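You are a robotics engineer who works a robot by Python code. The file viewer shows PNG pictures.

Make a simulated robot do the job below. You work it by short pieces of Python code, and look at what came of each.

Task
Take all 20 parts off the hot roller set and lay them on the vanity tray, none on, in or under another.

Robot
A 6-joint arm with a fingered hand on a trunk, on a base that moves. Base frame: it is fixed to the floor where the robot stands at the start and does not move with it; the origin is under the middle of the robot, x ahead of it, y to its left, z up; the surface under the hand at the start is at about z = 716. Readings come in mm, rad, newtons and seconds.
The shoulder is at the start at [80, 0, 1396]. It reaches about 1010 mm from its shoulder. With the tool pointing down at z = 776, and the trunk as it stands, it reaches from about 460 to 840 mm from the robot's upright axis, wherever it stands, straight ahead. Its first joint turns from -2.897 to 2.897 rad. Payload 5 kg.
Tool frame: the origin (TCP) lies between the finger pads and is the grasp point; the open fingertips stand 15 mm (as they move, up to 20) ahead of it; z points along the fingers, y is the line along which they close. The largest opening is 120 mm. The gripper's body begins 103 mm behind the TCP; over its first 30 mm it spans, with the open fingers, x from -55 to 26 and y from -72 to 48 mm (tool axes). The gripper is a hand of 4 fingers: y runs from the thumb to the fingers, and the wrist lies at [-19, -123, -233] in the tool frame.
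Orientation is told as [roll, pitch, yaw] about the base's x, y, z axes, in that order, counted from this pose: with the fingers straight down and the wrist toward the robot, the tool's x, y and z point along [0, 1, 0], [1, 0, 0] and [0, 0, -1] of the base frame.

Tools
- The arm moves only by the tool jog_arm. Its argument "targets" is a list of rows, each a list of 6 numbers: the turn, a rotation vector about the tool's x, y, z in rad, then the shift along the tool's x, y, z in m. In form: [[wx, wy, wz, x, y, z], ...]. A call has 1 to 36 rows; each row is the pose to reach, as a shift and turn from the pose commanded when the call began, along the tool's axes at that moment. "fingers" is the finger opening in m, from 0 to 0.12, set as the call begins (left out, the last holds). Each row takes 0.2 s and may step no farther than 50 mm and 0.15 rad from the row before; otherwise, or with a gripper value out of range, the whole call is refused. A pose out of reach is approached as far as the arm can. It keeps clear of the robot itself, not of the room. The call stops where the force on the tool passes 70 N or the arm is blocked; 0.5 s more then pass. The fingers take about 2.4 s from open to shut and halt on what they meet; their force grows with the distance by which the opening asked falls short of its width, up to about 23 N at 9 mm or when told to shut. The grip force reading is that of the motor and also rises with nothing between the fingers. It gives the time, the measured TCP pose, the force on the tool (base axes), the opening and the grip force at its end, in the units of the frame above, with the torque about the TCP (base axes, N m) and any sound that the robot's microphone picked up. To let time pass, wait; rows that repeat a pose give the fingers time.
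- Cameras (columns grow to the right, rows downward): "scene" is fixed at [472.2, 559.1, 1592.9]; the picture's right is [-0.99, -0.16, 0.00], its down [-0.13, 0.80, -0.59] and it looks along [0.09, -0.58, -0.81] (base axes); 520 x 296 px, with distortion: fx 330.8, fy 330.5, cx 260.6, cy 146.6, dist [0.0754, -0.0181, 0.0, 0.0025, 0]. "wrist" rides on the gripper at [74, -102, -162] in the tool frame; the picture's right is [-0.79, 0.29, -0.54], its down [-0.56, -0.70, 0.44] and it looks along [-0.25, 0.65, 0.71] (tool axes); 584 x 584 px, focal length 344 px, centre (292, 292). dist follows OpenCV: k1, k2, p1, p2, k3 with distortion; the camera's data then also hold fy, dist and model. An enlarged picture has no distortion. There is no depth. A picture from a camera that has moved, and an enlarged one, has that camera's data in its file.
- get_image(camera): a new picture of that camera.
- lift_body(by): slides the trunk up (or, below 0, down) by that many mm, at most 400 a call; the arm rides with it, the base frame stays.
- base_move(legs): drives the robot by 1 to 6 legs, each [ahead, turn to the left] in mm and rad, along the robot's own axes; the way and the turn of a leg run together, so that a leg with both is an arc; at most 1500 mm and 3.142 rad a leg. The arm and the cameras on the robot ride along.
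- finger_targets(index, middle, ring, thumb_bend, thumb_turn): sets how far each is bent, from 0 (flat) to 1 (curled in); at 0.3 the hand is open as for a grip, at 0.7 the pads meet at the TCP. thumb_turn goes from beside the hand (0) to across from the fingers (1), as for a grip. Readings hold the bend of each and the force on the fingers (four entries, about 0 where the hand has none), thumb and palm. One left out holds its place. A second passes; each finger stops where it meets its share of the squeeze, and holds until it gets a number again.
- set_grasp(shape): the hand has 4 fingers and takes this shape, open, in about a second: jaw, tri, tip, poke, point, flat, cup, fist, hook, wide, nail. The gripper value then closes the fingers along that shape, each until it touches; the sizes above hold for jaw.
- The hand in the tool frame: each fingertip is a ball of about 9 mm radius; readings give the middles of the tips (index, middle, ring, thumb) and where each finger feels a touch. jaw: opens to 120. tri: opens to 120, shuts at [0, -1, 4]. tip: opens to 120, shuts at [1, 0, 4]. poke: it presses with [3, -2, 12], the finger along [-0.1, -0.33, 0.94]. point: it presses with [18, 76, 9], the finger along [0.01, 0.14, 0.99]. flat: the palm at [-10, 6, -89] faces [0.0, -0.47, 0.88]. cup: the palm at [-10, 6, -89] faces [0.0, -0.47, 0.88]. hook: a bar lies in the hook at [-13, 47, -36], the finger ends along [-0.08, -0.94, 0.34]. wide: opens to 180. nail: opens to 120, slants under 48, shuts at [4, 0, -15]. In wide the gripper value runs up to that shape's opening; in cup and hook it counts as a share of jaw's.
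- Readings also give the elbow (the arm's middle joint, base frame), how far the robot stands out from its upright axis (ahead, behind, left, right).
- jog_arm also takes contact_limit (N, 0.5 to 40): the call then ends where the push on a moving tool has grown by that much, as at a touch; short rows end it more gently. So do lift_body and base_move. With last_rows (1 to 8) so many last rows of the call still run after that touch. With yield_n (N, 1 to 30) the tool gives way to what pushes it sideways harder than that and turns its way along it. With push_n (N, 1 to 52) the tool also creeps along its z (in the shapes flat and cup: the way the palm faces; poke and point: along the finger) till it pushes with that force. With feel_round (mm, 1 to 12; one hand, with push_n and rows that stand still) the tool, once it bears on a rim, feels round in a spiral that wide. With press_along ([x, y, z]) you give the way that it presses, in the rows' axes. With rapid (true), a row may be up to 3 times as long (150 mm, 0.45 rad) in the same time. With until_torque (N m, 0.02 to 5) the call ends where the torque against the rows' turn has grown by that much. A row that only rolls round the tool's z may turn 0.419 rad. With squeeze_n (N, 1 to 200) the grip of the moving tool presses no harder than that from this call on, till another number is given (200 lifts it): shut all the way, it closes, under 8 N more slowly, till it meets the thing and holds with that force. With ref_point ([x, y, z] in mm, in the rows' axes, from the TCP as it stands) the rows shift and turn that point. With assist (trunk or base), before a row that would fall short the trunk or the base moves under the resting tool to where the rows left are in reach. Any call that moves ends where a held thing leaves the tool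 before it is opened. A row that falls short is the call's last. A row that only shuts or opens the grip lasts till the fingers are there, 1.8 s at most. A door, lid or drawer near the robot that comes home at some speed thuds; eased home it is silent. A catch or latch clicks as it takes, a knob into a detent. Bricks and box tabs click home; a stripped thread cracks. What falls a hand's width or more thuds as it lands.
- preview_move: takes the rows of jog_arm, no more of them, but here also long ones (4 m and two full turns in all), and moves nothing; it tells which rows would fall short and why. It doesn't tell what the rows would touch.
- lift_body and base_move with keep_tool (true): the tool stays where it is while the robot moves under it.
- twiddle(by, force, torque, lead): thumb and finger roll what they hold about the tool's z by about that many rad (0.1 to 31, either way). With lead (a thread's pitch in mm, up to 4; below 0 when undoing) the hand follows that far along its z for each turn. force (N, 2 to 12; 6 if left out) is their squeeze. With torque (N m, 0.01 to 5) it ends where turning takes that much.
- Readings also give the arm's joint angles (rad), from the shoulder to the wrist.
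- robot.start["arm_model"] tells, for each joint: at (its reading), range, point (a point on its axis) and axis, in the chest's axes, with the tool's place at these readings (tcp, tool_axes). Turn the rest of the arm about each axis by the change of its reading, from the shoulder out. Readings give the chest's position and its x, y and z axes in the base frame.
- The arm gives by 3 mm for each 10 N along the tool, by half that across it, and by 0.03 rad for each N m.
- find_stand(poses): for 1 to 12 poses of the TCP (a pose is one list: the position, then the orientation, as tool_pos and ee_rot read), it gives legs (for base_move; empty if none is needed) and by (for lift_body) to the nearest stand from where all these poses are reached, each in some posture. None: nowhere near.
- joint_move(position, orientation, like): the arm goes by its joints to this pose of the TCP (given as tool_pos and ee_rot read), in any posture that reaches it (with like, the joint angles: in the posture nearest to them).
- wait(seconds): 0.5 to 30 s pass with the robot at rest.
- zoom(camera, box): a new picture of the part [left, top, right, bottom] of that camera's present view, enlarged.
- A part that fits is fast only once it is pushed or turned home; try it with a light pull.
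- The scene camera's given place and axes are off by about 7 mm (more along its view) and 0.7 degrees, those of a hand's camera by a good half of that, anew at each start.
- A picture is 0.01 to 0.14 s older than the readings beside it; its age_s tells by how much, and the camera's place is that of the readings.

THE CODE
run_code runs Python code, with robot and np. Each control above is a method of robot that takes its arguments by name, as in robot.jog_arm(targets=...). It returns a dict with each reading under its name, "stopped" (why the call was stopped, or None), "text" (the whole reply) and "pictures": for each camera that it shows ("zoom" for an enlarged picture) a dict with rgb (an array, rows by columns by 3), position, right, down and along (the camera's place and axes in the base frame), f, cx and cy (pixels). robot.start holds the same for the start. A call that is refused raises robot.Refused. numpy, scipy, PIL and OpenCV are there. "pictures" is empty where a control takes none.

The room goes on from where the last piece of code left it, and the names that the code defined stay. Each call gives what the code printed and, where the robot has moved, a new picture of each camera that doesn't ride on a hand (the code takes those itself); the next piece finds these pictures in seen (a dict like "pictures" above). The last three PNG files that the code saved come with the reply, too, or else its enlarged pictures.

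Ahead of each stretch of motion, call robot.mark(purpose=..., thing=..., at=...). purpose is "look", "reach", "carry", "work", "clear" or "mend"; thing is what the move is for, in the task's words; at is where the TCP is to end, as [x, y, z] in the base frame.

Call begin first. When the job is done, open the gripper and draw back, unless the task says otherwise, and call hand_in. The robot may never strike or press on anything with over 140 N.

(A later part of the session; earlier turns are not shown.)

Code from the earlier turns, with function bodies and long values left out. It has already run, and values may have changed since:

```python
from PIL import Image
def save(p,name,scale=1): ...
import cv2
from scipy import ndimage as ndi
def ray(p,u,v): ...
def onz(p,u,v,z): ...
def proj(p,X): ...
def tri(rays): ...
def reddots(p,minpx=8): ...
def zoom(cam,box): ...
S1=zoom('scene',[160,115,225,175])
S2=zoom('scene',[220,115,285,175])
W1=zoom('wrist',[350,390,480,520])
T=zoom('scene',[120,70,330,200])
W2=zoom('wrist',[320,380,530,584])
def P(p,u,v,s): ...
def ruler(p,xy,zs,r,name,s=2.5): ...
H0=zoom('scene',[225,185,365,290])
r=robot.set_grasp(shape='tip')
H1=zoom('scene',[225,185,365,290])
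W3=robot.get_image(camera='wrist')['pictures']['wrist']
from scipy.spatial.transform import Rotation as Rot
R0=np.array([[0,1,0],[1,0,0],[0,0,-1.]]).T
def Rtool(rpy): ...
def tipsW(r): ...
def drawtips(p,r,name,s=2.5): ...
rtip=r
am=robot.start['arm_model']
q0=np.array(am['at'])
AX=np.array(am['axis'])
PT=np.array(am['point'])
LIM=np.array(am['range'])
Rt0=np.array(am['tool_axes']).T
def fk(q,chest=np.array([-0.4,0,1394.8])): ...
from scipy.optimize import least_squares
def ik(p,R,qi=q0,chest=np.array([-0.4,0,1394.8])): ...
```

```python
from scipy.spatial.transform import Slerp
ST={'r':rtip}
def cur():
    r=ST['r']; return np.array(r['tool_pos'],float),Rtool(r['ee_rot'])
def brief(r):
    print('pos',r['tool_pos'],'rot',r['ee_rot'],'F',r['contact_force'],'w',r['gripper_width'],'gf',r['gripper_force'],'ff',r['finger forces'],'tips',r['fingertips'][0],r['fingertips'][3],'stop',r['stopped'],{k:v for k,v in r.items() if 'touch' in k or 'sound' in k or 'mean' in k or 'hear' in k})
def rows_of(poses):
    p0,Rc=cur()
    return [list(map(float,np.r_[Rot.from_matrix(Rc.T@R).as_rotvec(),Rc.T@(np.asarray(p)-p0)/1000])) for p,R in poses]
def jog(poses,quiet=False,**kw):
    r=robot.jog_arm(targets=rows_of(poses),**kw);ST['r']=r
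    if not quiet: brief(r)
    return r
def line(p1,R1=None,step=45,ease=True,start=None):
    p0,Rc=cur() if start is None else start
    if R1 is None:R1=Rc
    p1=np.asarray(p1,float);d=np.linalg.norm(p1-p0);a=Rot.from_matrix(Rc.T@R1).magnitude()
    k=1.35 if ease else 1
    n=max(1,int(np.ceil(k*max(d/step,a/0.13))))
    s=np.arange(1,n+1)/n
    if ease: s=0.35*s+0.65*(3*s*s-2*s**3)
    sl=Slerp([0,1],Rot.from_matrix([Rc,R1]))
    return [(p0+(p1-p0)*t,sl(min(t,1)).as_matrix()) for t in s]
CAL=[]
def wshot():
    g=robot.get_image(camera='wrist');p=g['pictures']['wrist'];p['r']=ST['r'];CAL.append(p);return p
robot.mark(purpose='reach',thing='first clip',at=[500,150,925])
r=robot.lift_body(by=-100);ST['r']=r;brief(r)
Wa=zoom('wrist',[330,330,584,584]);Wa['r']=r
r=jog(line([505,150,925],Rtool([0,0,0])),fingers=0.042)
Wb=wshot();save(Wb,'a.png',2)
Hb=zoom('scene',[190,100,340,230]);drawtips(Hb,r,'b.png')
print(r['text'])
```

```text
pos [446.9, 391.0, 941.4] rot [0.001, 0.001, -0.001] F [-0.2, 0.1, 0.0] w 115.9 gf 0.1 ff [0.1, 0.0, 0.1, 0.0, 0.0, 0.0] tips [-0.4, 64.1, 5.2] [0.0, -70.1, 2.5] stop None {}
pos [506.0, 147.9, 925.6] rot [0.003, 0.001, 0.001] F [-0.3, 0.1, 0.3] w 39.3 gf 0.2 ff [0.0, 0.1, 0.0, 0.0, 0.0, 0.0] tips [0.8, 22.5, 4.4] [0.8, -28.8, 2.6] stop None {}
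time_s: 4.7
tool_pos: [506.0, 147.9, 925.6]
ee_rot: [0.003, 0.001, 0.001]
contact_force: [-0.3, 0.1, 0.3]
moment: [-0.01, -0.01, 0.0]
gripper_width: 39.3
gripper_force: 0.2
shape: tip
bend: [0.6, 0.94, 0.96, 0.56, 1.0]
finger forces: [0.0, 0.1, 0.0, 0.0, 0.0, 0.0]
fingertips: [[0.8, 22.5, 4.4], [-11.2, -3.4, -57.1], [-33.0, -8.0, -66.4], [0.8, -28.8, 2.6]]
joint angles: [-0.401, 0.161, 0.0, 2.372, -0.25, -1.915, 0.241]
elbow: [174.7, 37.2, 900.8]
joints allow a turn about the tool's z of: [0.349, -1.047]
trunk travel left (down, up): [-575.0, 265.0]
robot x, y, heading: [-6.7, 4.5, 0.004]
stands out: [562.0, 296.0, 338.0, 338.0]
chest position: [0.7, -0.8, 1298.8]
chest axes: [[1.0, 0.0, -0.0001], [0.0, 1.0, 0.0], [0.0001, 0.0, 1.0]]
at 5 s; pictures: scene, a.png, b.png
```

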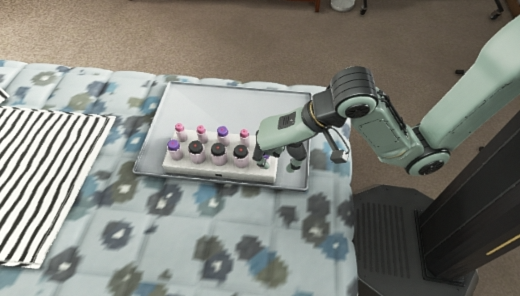

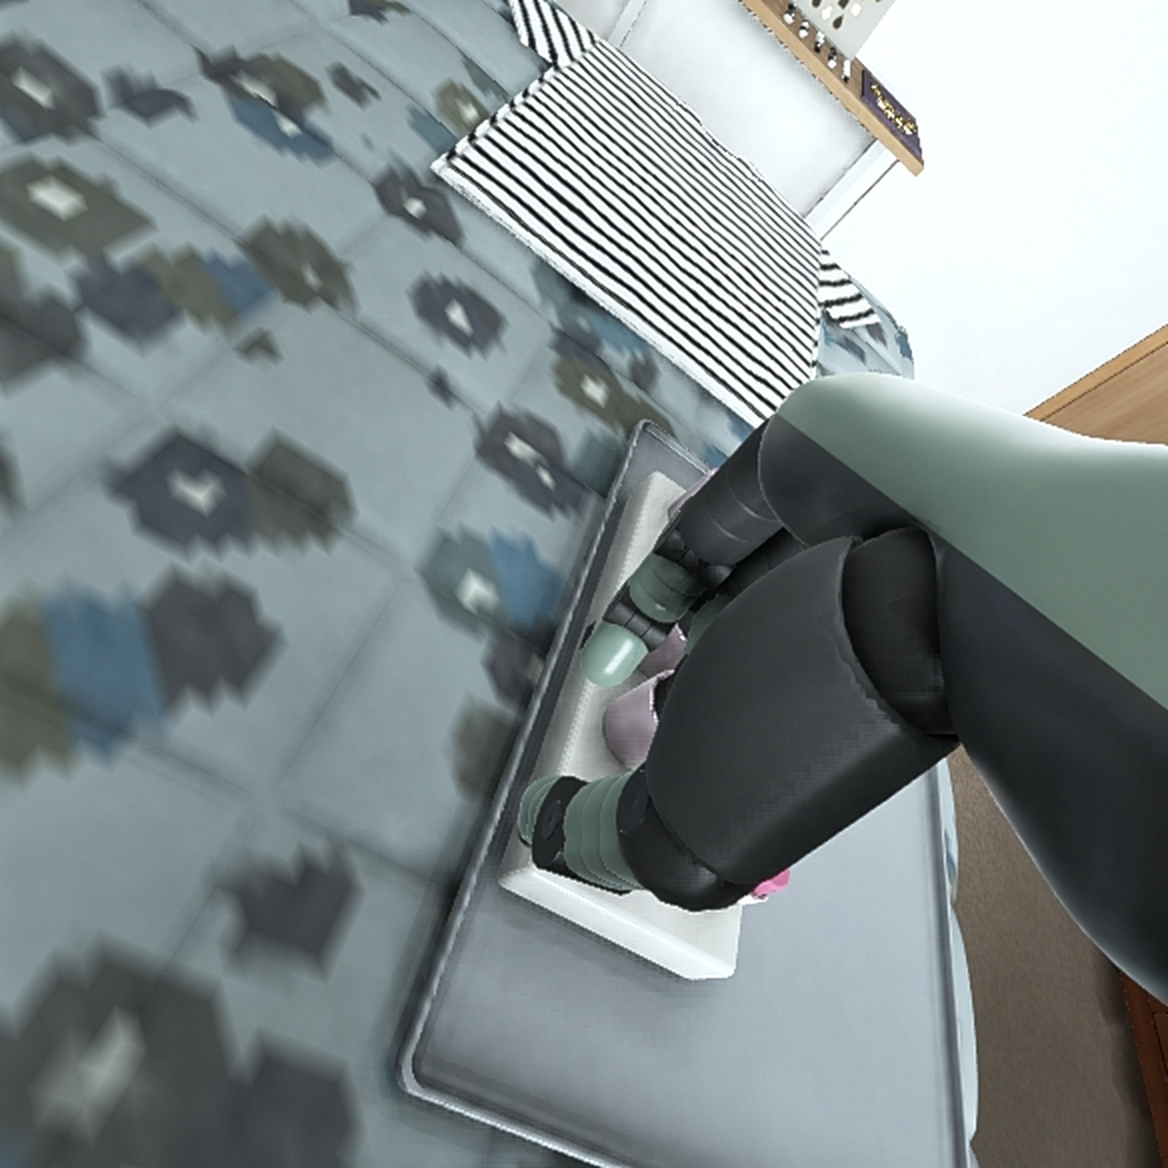

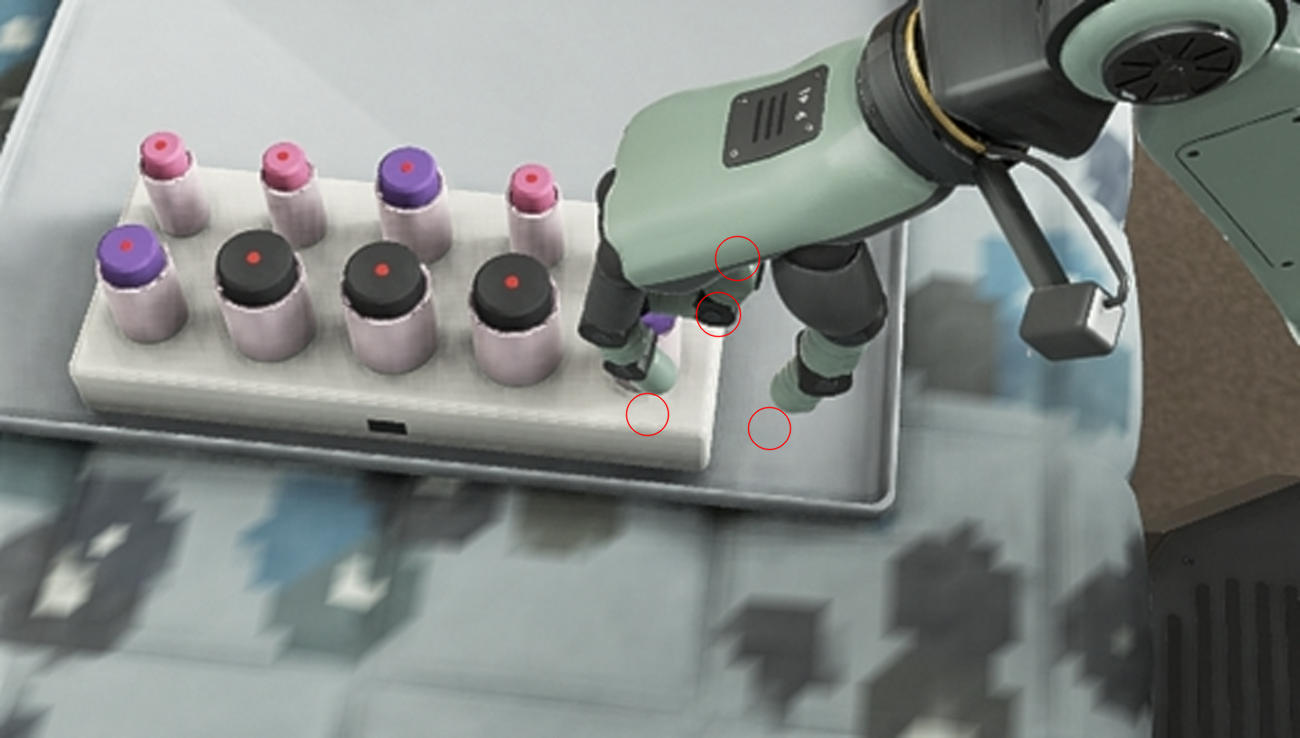

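```python
rB=ST['r']
HB1=zoom('scene',[240,130,320,180]);HB1['r']=rB;drawtips(HB1,rB,'a.png')
HB2=zoom('scene',[250,100,330,150]);HB2['r']=rB
WB1=zoom('wrist',[235,290,395,450]);WB1['r']=rB;drawtips(WB1,rB,'b.png',2)
WB2=zoom('wrist',[190,380,400,584]);WB2['r']=rB
save(Wa,'c.png',2)
```

```text
at 5 s; pictures: a.png, b.png, c.png
```

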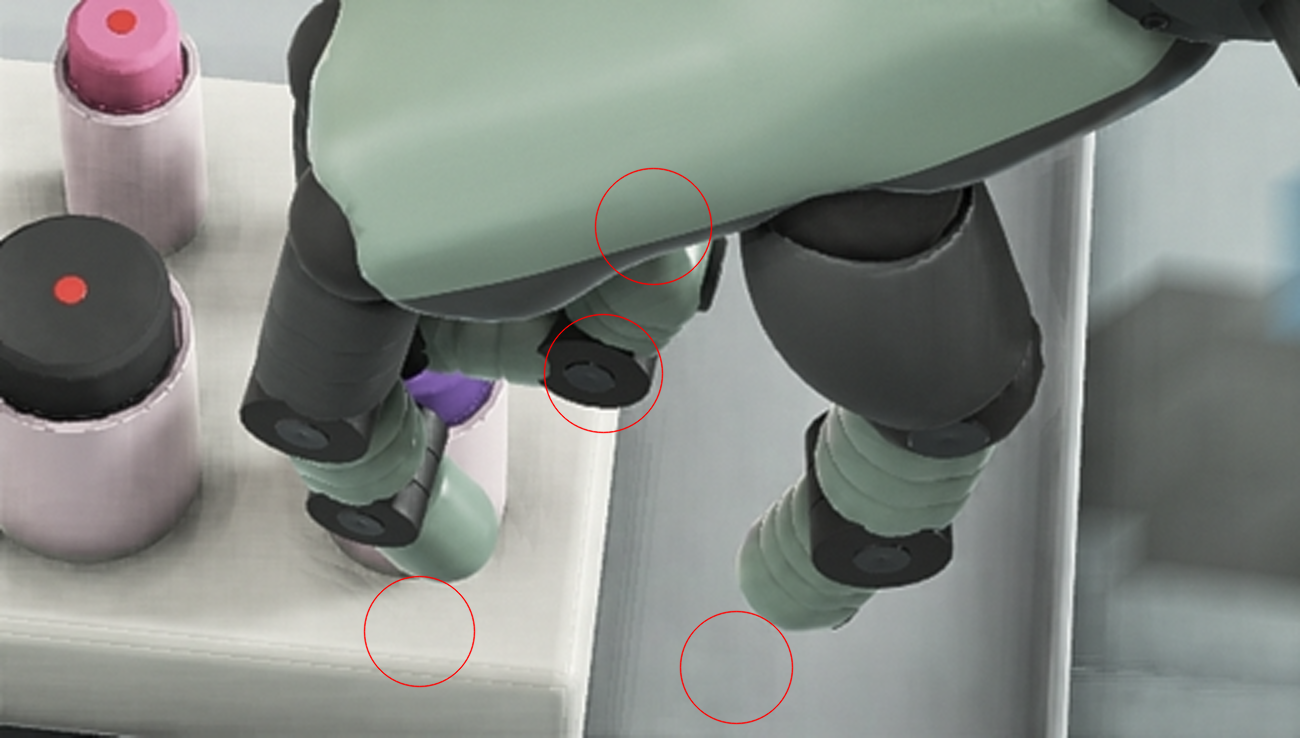

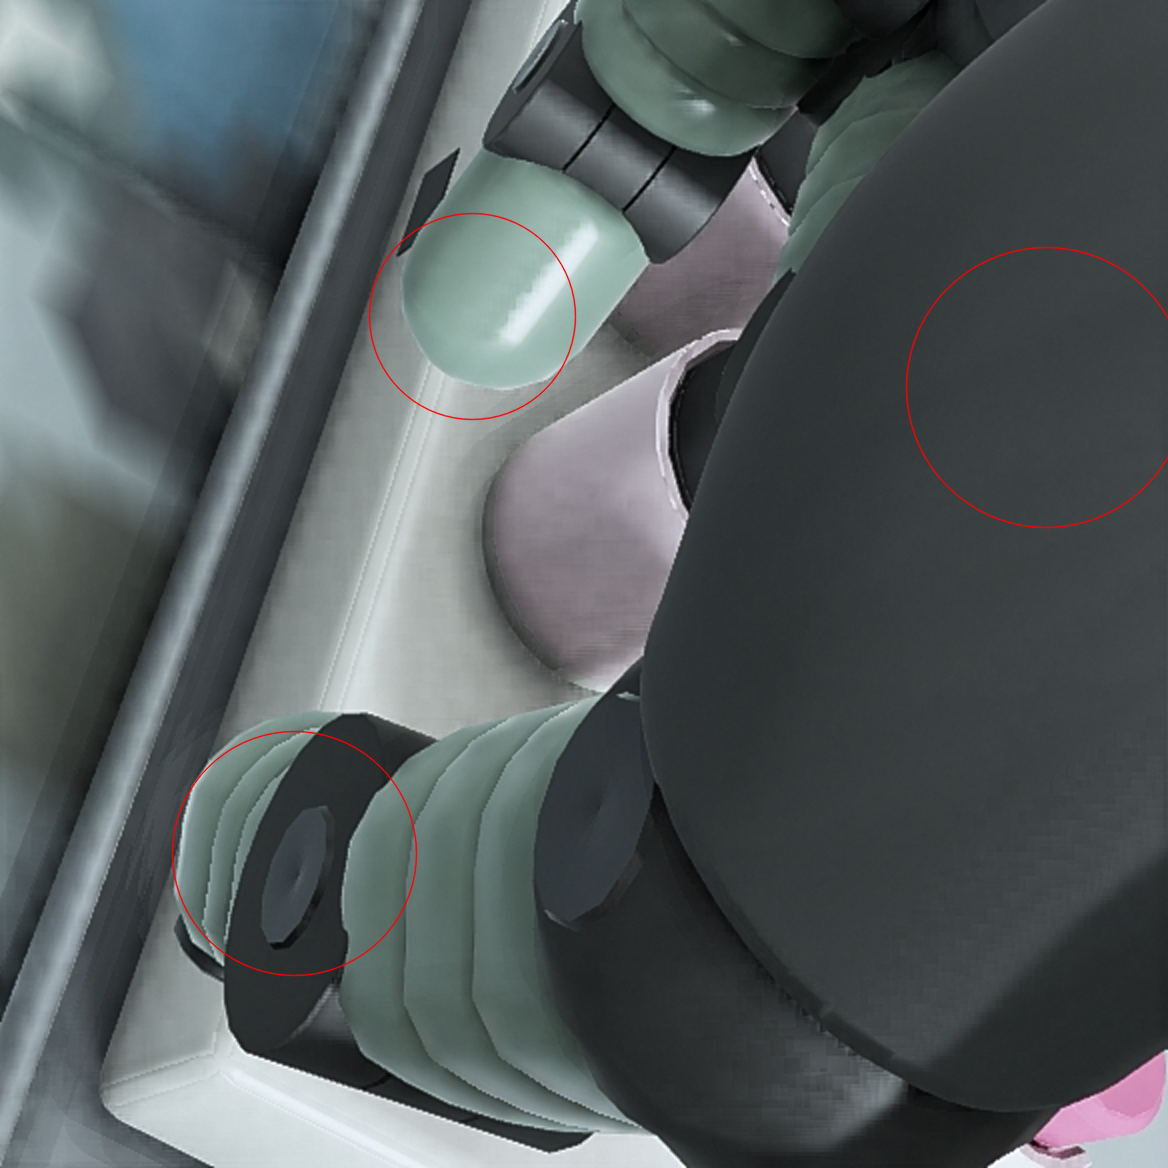

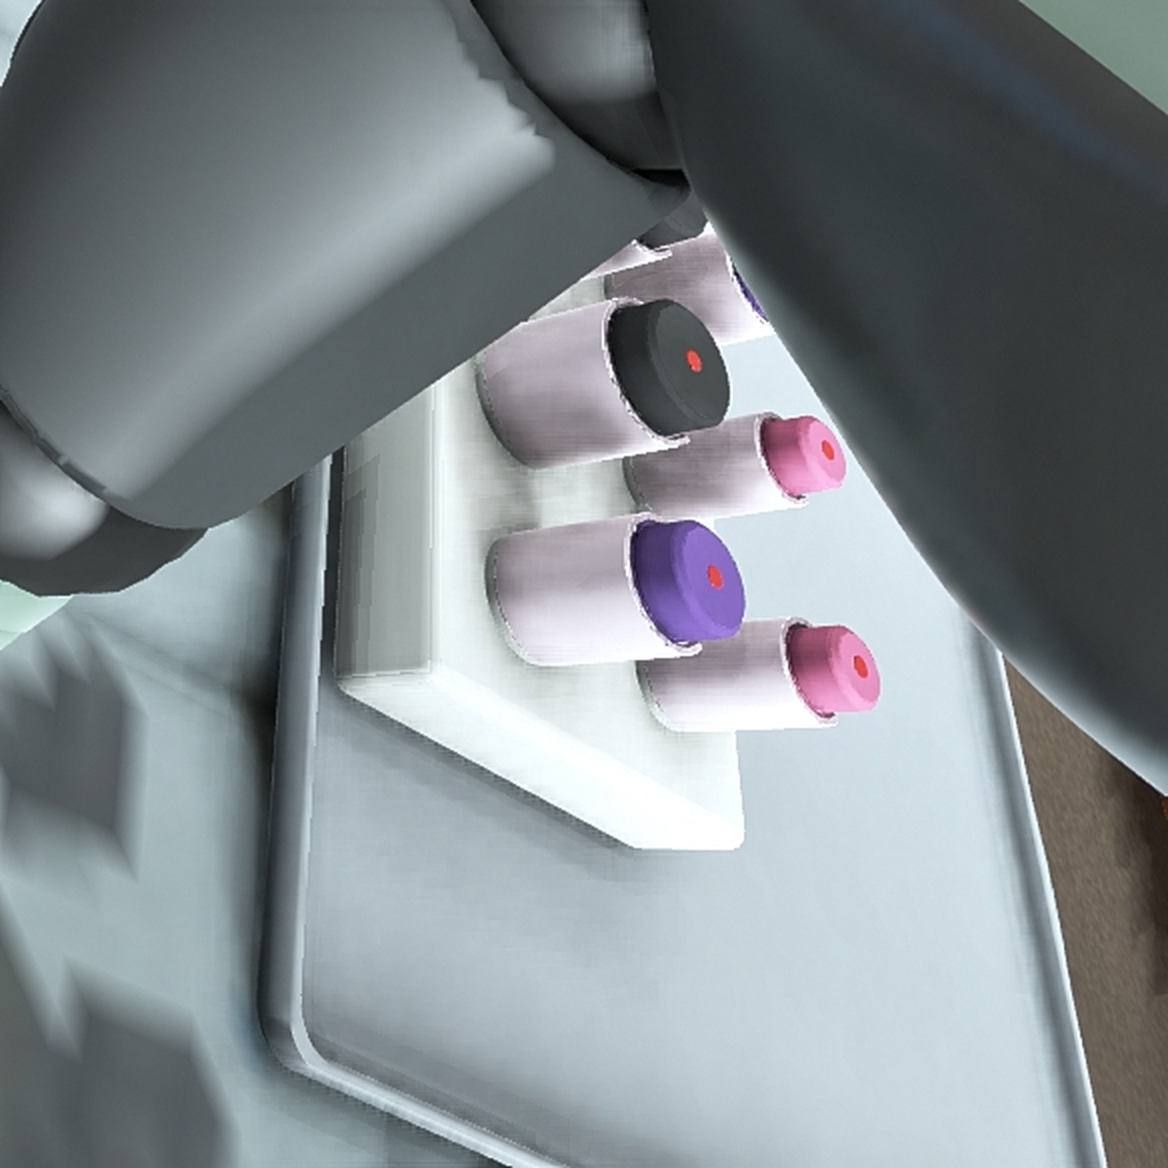

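```python
robot.mark(purpose='reach',thing='first clip',at=[555,-30,885])
r=jog(line([555,-30,885],Rtool([0,0,0])))
rC=r
WC=wshot();drawtips(WC,r,'a.png',2)
WC1=zoom('wrist',[130,190,370,430]);WC1['r']=r;save(WC1,'b.png',2)
HC1=zoom('scene',[225,105,305,155]);HC1['r']=r;drawtips(HC1,r,'c.png')
HC2=zoom('scene',[240,65,320,115]);HC2['r']=r
```

```text
pos [551.5, -27.8, 885.0] rot [0.003, 0.002, 0.001] F [-0.5, -0.1, 0.0] w 41.8 gf 0.1 ff [0.1, 0.0, 0.0, 0.0, 0.0, 0.0] tips [-0.4, 30.2, 4.5] [0.2, -31.1, 2.8] stop None {}
at 6 s; pictures: scene, a.png, b.png, c.png
```

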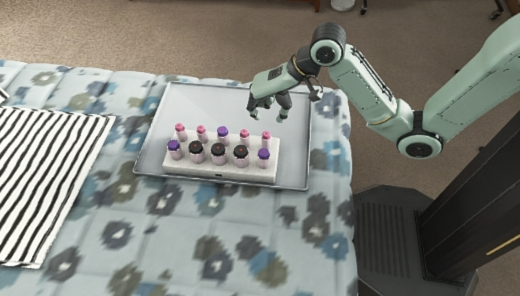

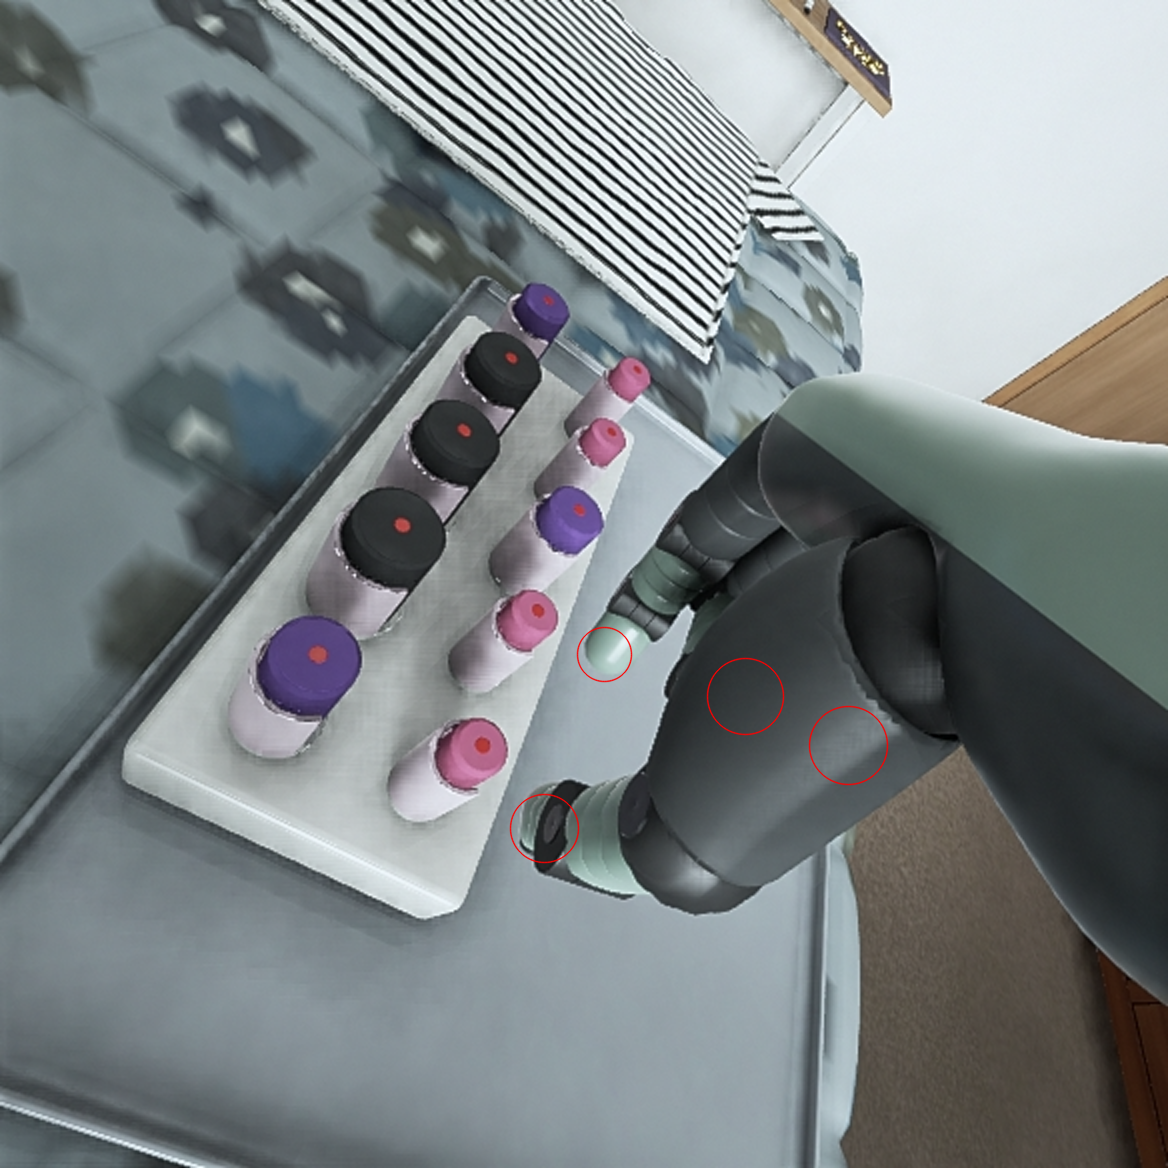

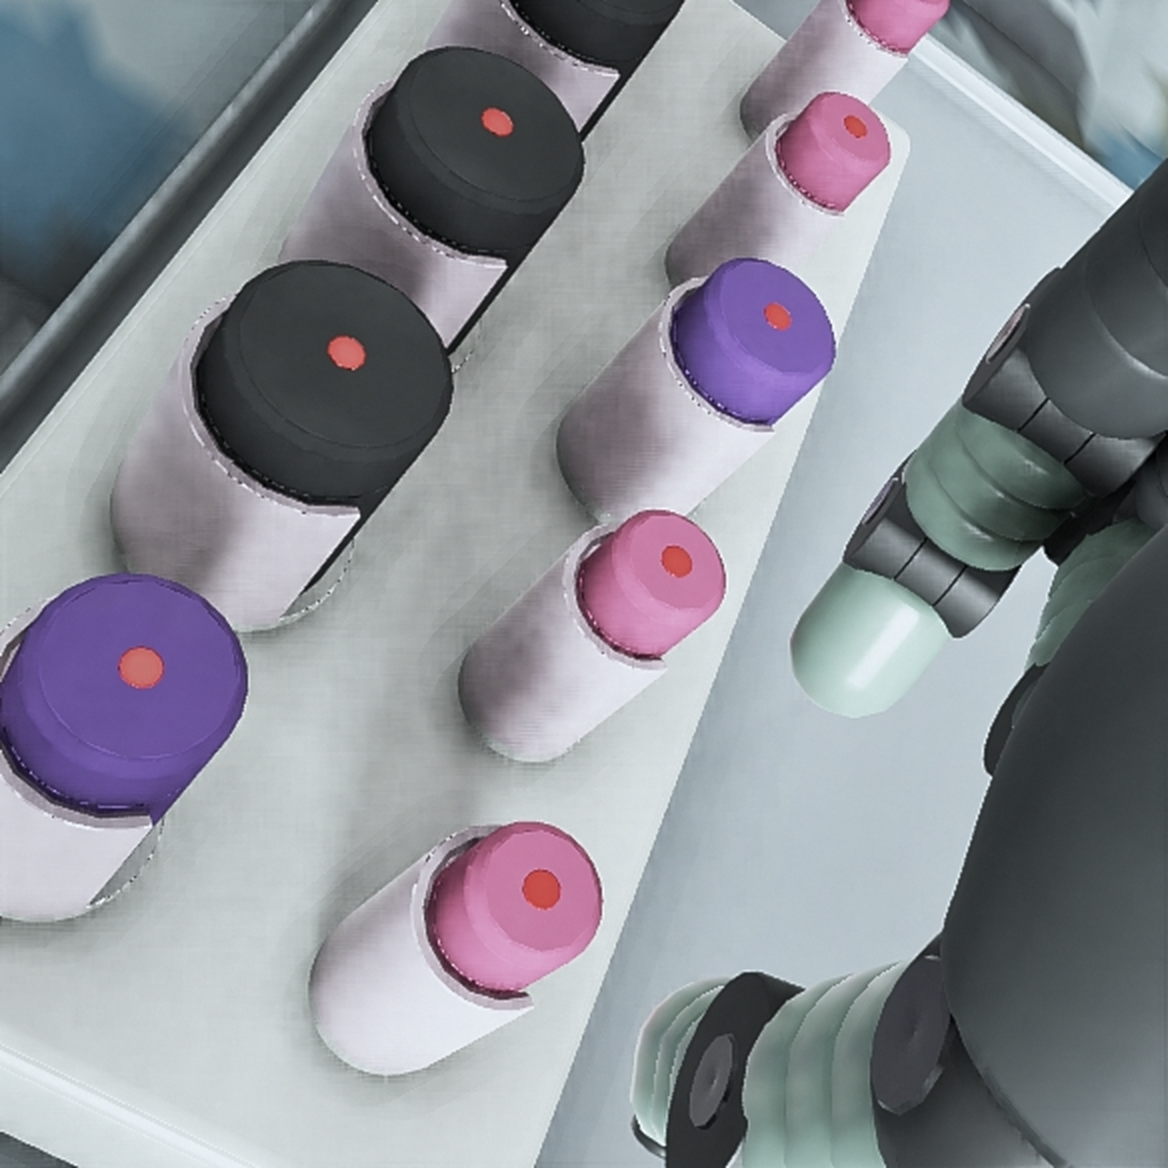

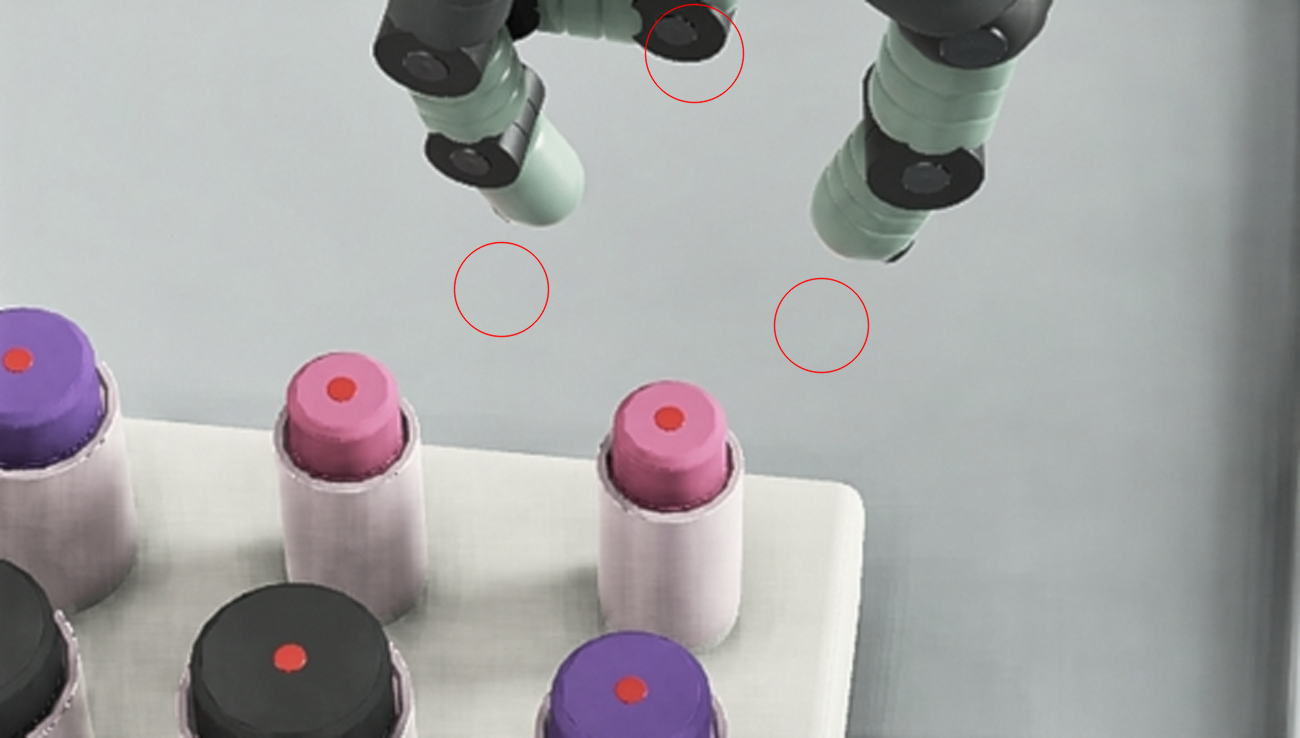

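```python
g=robot.get_image(camera='wrist'); print(g.keys()); print(g['text'])
pm=np.array([74,-102,-162.])
for p in (WC,WC1,g['pictures']['wrist']): print(p['position'], p['along'], np.array(rC['tool_pos'])+Rtool(rC['ee_rot'])@pm)
print(Wb['position'],WB1['position'],np.array(rB['tool_pos'])+Rtool(rB['ee_rot'])@pm)
WC2=zoom('wrist',[190,130,350,290]);WC3=zoom('wrist',[110,240,290,420])
for p in (Wa,WC1,WC2,WC3): print(np.round(reddots(p),1).tolist())
HC2=zoom('scene',[250,65,300,100]);HC2['r']=rC
save(HB2,'a.png',2.5);save(HC2,'b.png',2.5);save(WC2,'c.png',1.5)
```

```text
dict_keys(['stopped', 'text', 'taken', 'pictures'])
taken
[ 449.8   46.  1046.7] [ 0.65 -0.25 -0.71] [ 449.75   45.61 1047.42]
[ 449.8   46.  1046.7] [ 0.65 -0.25 -0.71] [ 449.75   45.61 1047.42]
[ 449.8   46.  1046.7] [ 0.65 -0.25 -0.71] [ 449.75   45.61 1047.42]
[ 402.8  222.  1086.5] [ 402.8  222.  1086.5] [ 404.09  221.31 1087.92]
[[346.5, 179.9, 39.0], [413.9, 224.9, 31.0], [357.1, 287.9, 35.0], [430.3, 333.5, 42.0]]
[[247.9, 60.5, 89.0], [427.3, 63.0, 56.0], [388.3, 157.8, 77.0], [172.2, 175.4, 80.0], [337.9, 280.3, 141.0], [270.3, 444.5, 242.0]]
[[304.0, 70.7, 24.0], [237.6, 177.6, 81.0], [469.0, 199.8, 94.0], [152.1, 309.3, 122.0], [422.2, 313.5, 139.0], [363.7, 456.0, 204.0], [31.6, 478.4, 46.0], [45.1, 491.8, 41.0]]
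[[580.0, 47.0, 90.0], [295.4, 72.8, 278.0], [515.7, 211.8, 290.0], [154.8, 284.1, 115.0], [425.6, 430.6, 478.0]]
at 6 s; pictures: a.png, b.png, c.png
```

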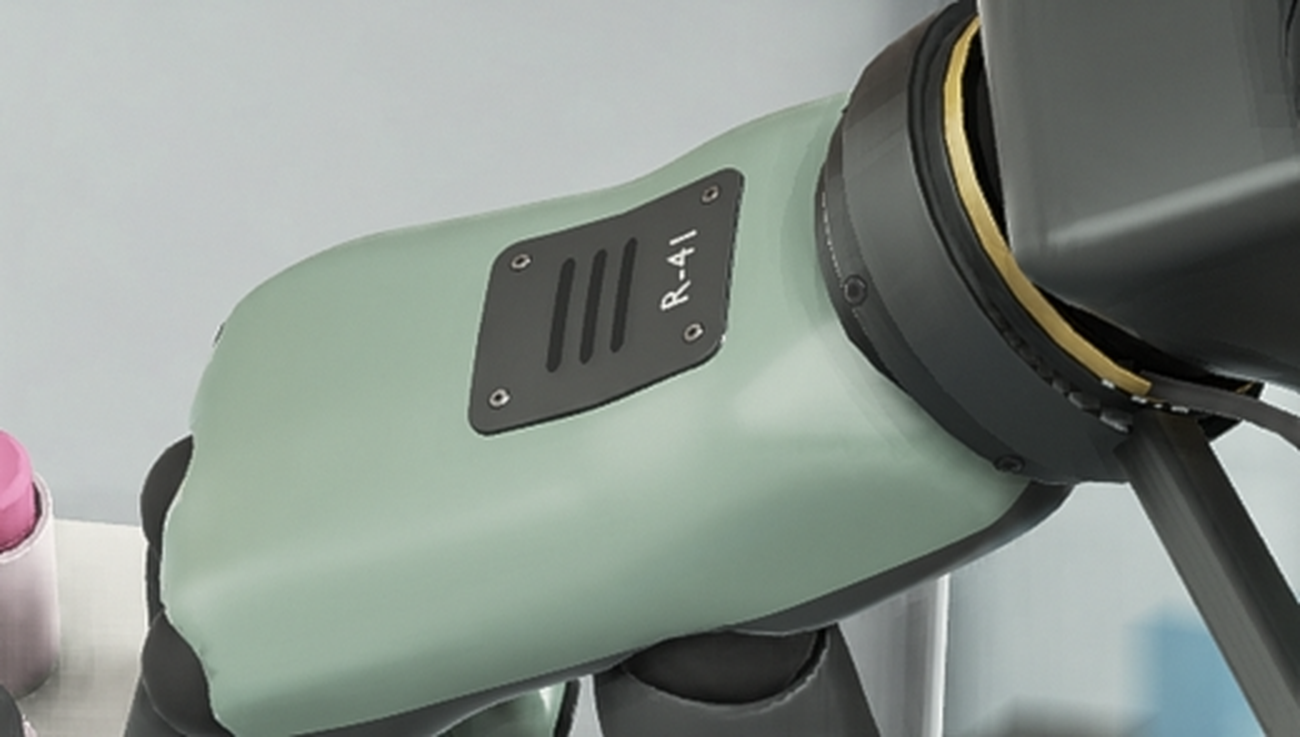

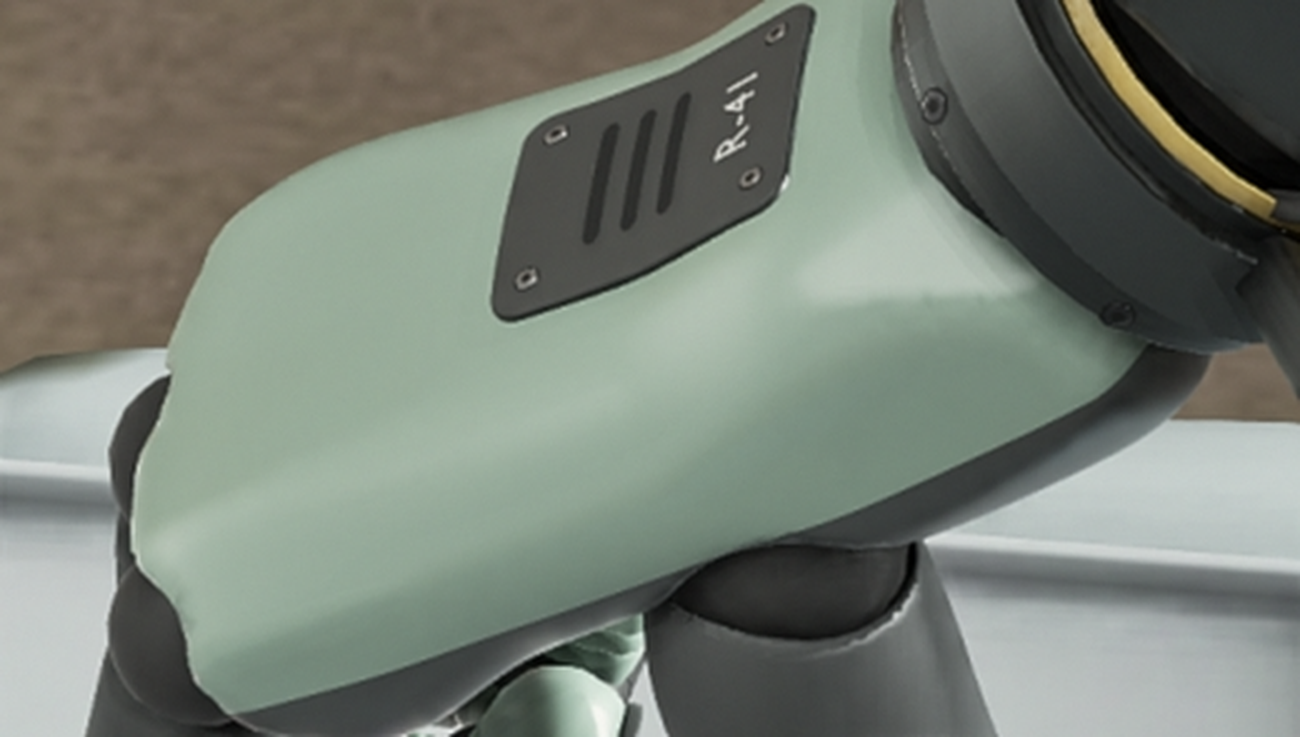

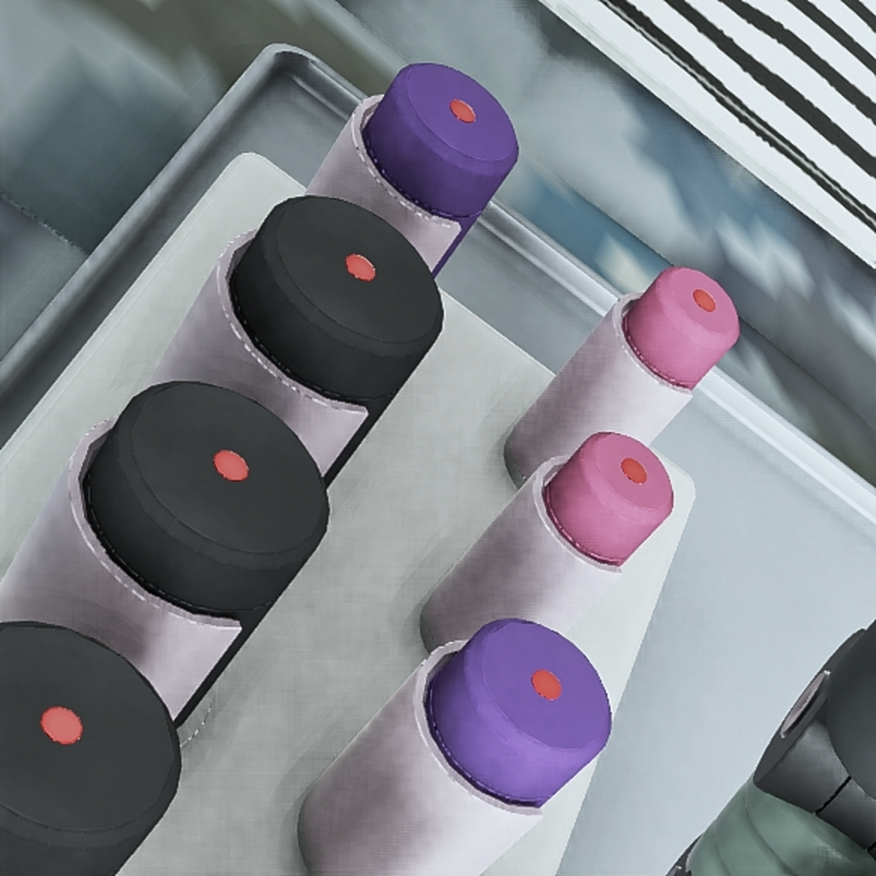

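```python
def refine_dot(p,u,v,rad=16):
    im=p['rgb'].astype(float);y0,y1=max(0,int(v-rad)),int(v+rad+1);x0,x1=max(0,int(u-rad)),int(u+rad+1)
    s=im[y0:y1,x0:x1];sc=s[...,0]-s[...,2]
    c=sc[int(v)-y0,int(u)-x0];bg=np.median(np.r_[sc[0],sc[-1],sc[:,0],sc[:,-1]])
    m=sc>(c+bg)/2;l,n=ndi.label(m);m=l==l[int(v)-y0,int(u)-x0]
    m=ndi.binary_fill_holes(m);ys,xs=np.nonzero(m);return xs.mean()+x0,ys.mean()+y0
# names: A row = y low (pink row), B row = black row; index 0 nearest robot
obs=[]
def add(p,cam,lst,rad=16):
    for n,(u,v) in lst.items(): obs.append((p,cam,n,refine_dot(p,u,v,rad),0.6))
add(S1,'s',dict(A4=(191.5,51.4),A3=(297.3,61),A2=(404.3,70.6),B4=(161.8,138.5),B3=(271.7,148.9),B2=(382.6,159.4)),8)
add(S2,'s',dict(A2=(110.2,70.5),A1=(218.2,80),A0=(327.4,90),B2=(88.6,159),B1=(200.9,169.7),B0=(314.5,180.3)),8)
add(W1,'w',dict(A2=(446.6,53.9),B1=(330,140),A1=(452.4,215.1),B0=(327.2,326.6),A0=(459.3,401.6)),11)
add(Wa,'w',dict(B1=(346.5,179.9),A1=(413.9,224.9),B0=(357.1,287.9),A0=(430.3,333.5)),7)
add(WC2,'w',dict(B4=(308,73.5),B3=(240,178),A4=(469,200),B2=(154,310),A3=(422,313),A2=(364,456),B1=(41,483)),15)
add(WC3,'w',dict(B1=(295.4,72.8),A1=(515.7,211.8),B0=(155,284),A0=(425.6,430.6)),19)
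# hand screws (tool-frame unknown)
H0['r']=robot.start
hobs=[]
for p,l in [(H0,[(742,162),(895,137),(731,287),(889,266),(1029,266)]),(HB2,[(520,261),(710,193),(499,398),(693,331),(854,290)]),(HC2,[(556,134),(776,33),(526,278),(750,177),(934,105)])]:
    for i,(u,v) in enumerate(l): hobs.append((p,i,P(p,u,v,2.5)))
# fingertip ball centres seen (index=0, thumb=3)
tobs=[(HB1,'s',0,P(0,449,531,2.5)),(HB1,'s',3,P(0,792,577,2.5)),(HC1,'s',0,P(0,541,183,2.5)),(HC1,'s',3,P(0,857,214,2.5)),(WB1,'w',0,P(0,497,294,2)),(WC1,'w',0,P(0,853,652,2))]
names=[a+str(i) for a in 'AB' for i in range(5)]
def corr(p,e):
    Rc=np.stack([p['right'],p['down'],p['along']],1);U,_,Vt=np.linalg.svd(Rc);Rc=U@Vt
    Rn=Rc@Rot.from_rotvec(e[3:]).as_matrix()
    q=dict(p);q['position']=np.array(p['position'])+Rc@e[:3];q['right'],q['down'],q['along']=Rn.T;return q
def unpack(x): return x[:6],x[6:12],x[12:42].reshape(10,3),x[42:57].reshape(5,3),x[57:]
def res(x):
    es,ew,D,SC,ex=unpack(x);out=[]
    for p,c,n,uv,s in obs:
        q=corr(p,es if c=='s' else ew);X=D[names.index(n)];dist=(X-q['position'])@q['along']
        out+=list((proj(q,X)-uv)*dist/p['f']/(0.3 if c=='s' else 0.3+dist*0.001))
    for p,i,uv in hobs:
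        q=corr(p,es);X=np.array(p['r']['tool_pos'])+Rtool(p['r']['ee_rot'])@SC[i];dist=(X-q['position'])@q['along']
        out+=list((proj(q,X)-uv)*dist/p['f']/1.0)
    for p,c,i,uv in tobs:
        q=corr(p,es if c=='s' else ew);X=tipsW(p['r'])[i];dist=(X-q['position'])@q['along']
        out+=list((proj(q,X)-uv)*dist/p['f']/1.5)
    out+=list(es[:3]/[5,5,8])+list(es[3:]/0.01)+list(ew[:3]/3)+list(ew[3:]/0.005)
    out+=list((D[:,2]-D[:,2].mean())/0.3)
    return np.array(out)
D0=np.array([[550+66*i,-42+3*i+66*j,825] for j in range(2) for i in range(5)],float)
x0=np.r_[np.zeros(12),D0.ravel(),np.tile([-10,-40,-170.],5)]
s=least_squares(res,x0,x_scale='jac');es,ew,D,SC,_=unpack(s.x)
np.set_printoptions(precision=3);print(es,ew);np.set_printoptions(precision=1);print(D,SC);print(np.round(s.fun,1))
print(np.sqrt(np.diag(np.linalg.inv(s.jac.T@s.jac)))[12:18])
```

```text
[ 0.626  2.679 15.345 -0.017 -0.009  0.009] [-1.117  2.433 -2.083  0.005 -0.005  0.006]
[[554.6 -16.5 829.2]
 [618.6 -14.5 829.2]
 [682.6 -12.4 829.1]
 [746.7 -10.2 829.1]
 [810.6  -8.1 829.1]
 [552.5  47.3 829.1]
 [616.5  49.3 829.1]
 [680.6  51.5 829.1]
 [744.7  53.6 829.1]
 [808.6  55.8 829.1]] [[ -30.7   -1.1 -138.1]
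 [ -30.9  -26.  -156. ]
 [  -6.3   -1.  -138.3]
 [  -6.5  -26.  -156.4]
 [  -2.7  -46.  -172.7]]
[-0.  -0.1 -0.  -0.  -0.1 -0.1  0.  -0.1  0.1 -0.   0.1  0.1  0.2  0.1 -0.1  0.2 -0.3  0.1 -0.  -0.1  0.3 -0.  -0.2 -0.   0.1 -0.4  0.2 -0.6  0.2 -0.3  0.2
 -0.4  0.2 -0.2 -0.3  0.4 -0.4  0.6 -0.1  0.6 -0.4  0.6 -0.1 -0.1  0.1 -0.3 -0.3  0.1  0.2 -0.3 -0.1  0.  -0.   0.1  0.1 -0.2  0.1 -0.2  0.2  0.2 -0.2  0.1
  0.   0.3  0.1  0.1 -0.1  0.1  0.1  0.1  0.1  0.1 -0.2  0.2  0.  -0.3  0.1 -0.3 -0.1 -0.4 -0.  -0.3  0.1 -0.4 -0.1  0.2 -0.   0.2 -0.1  0.3 -0.   0.2  0.
  0.2  1.3  0.5 -0.8 -0.7 -0.8  0.3  0.5  0.5  0.1  0.1  0.2  0.3  0.1  0.5  1.9 -1.7 -0.9  0.9 -0.4  0.8 -0.7  0.9 -0.9  1.3  0.2  0.2 -0.  -0.   0.   0.
 -0.1 -0.1 -0.1 -0.1]
[0.8 1.2 1.6 0.9 1.2 1.6]
at 6 s; pictures: none, as the robot has not moved
```

```python
CS=lambda p:corr(p,es); CW=lambda p:corr(p,ew)
for a,b in [((935,605),(292,600)),((930,637),(205,605)),((955,385),(632,774)),((1112,672),(125,985))]:
    print(tri([ray(CS(T),*P(T,*a,2.5)),ray(CW(W2),*P(W2,*b,2))]))
kind=dict(A0='p',A1='p',A2='v',A3='p',A4='p',B0='v',B1='k',B2='k',B3='k',B4='v')
RR=dict(p=11,v=15,k=19);RC=dict(p=14,v=18,k=22)
def circ(im,p,xy,z,r,s,col=(0,255,0),a0=0,a1=360):
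    a=np.radians(np.linspace(a0,a1,60));X=np.stack([xy[0]+r*np.cos(a),xy[1]+r*np.sin(a),z+0*a],1)
    uv=(proj(p,X)+.5)*s-.5
    cv2.polylines(im,[np.int32(uv*16)],False,col,1,cv2.LINE_AA,4)
def overlay(p,s,name,zt=813,zb=768):
    im=cv2.resize(p['rgb'],None,fx=s,fy=s,interpolation=cv2.INTER_CUBIC)
    for n,d in zip(names,D):
        circ(im,p,d,826,RR[kind[n]],s,(255,255,0));circ(im,p,d,zt,RC[kind[n]],s,a0=-38,a1=222);circ(im,p,d,zb,RC[kind[n]],s,(0,0,255))
    Image.fromarray(im).save(name)
overlay(CW(WC3),2,'a.png');overlay(CW(W1),2,'b.png');overlay(CS(S1),2.5,'c.png')
```

```text
(array([512.9,  87. , 772.2]), [np.float64(0.06676265017773295), np.float64(0.06676265017778105)])
(array([515. ,  83.5, 733. ]), [np.float64(0.035604223470339084), np.float64(0.03560422347034779)])
(array([520.6, -53.1, 765.3]), [np.float64(0.5573880855455664), np.float64(0.5573880855452784)])
(array([422. ,  90.9, 734.6]), [np.float64(0.2994816985242527), np.float64(0.29948169852408973)])
at 6 s; pictures: a.png, b.png, c.png
```

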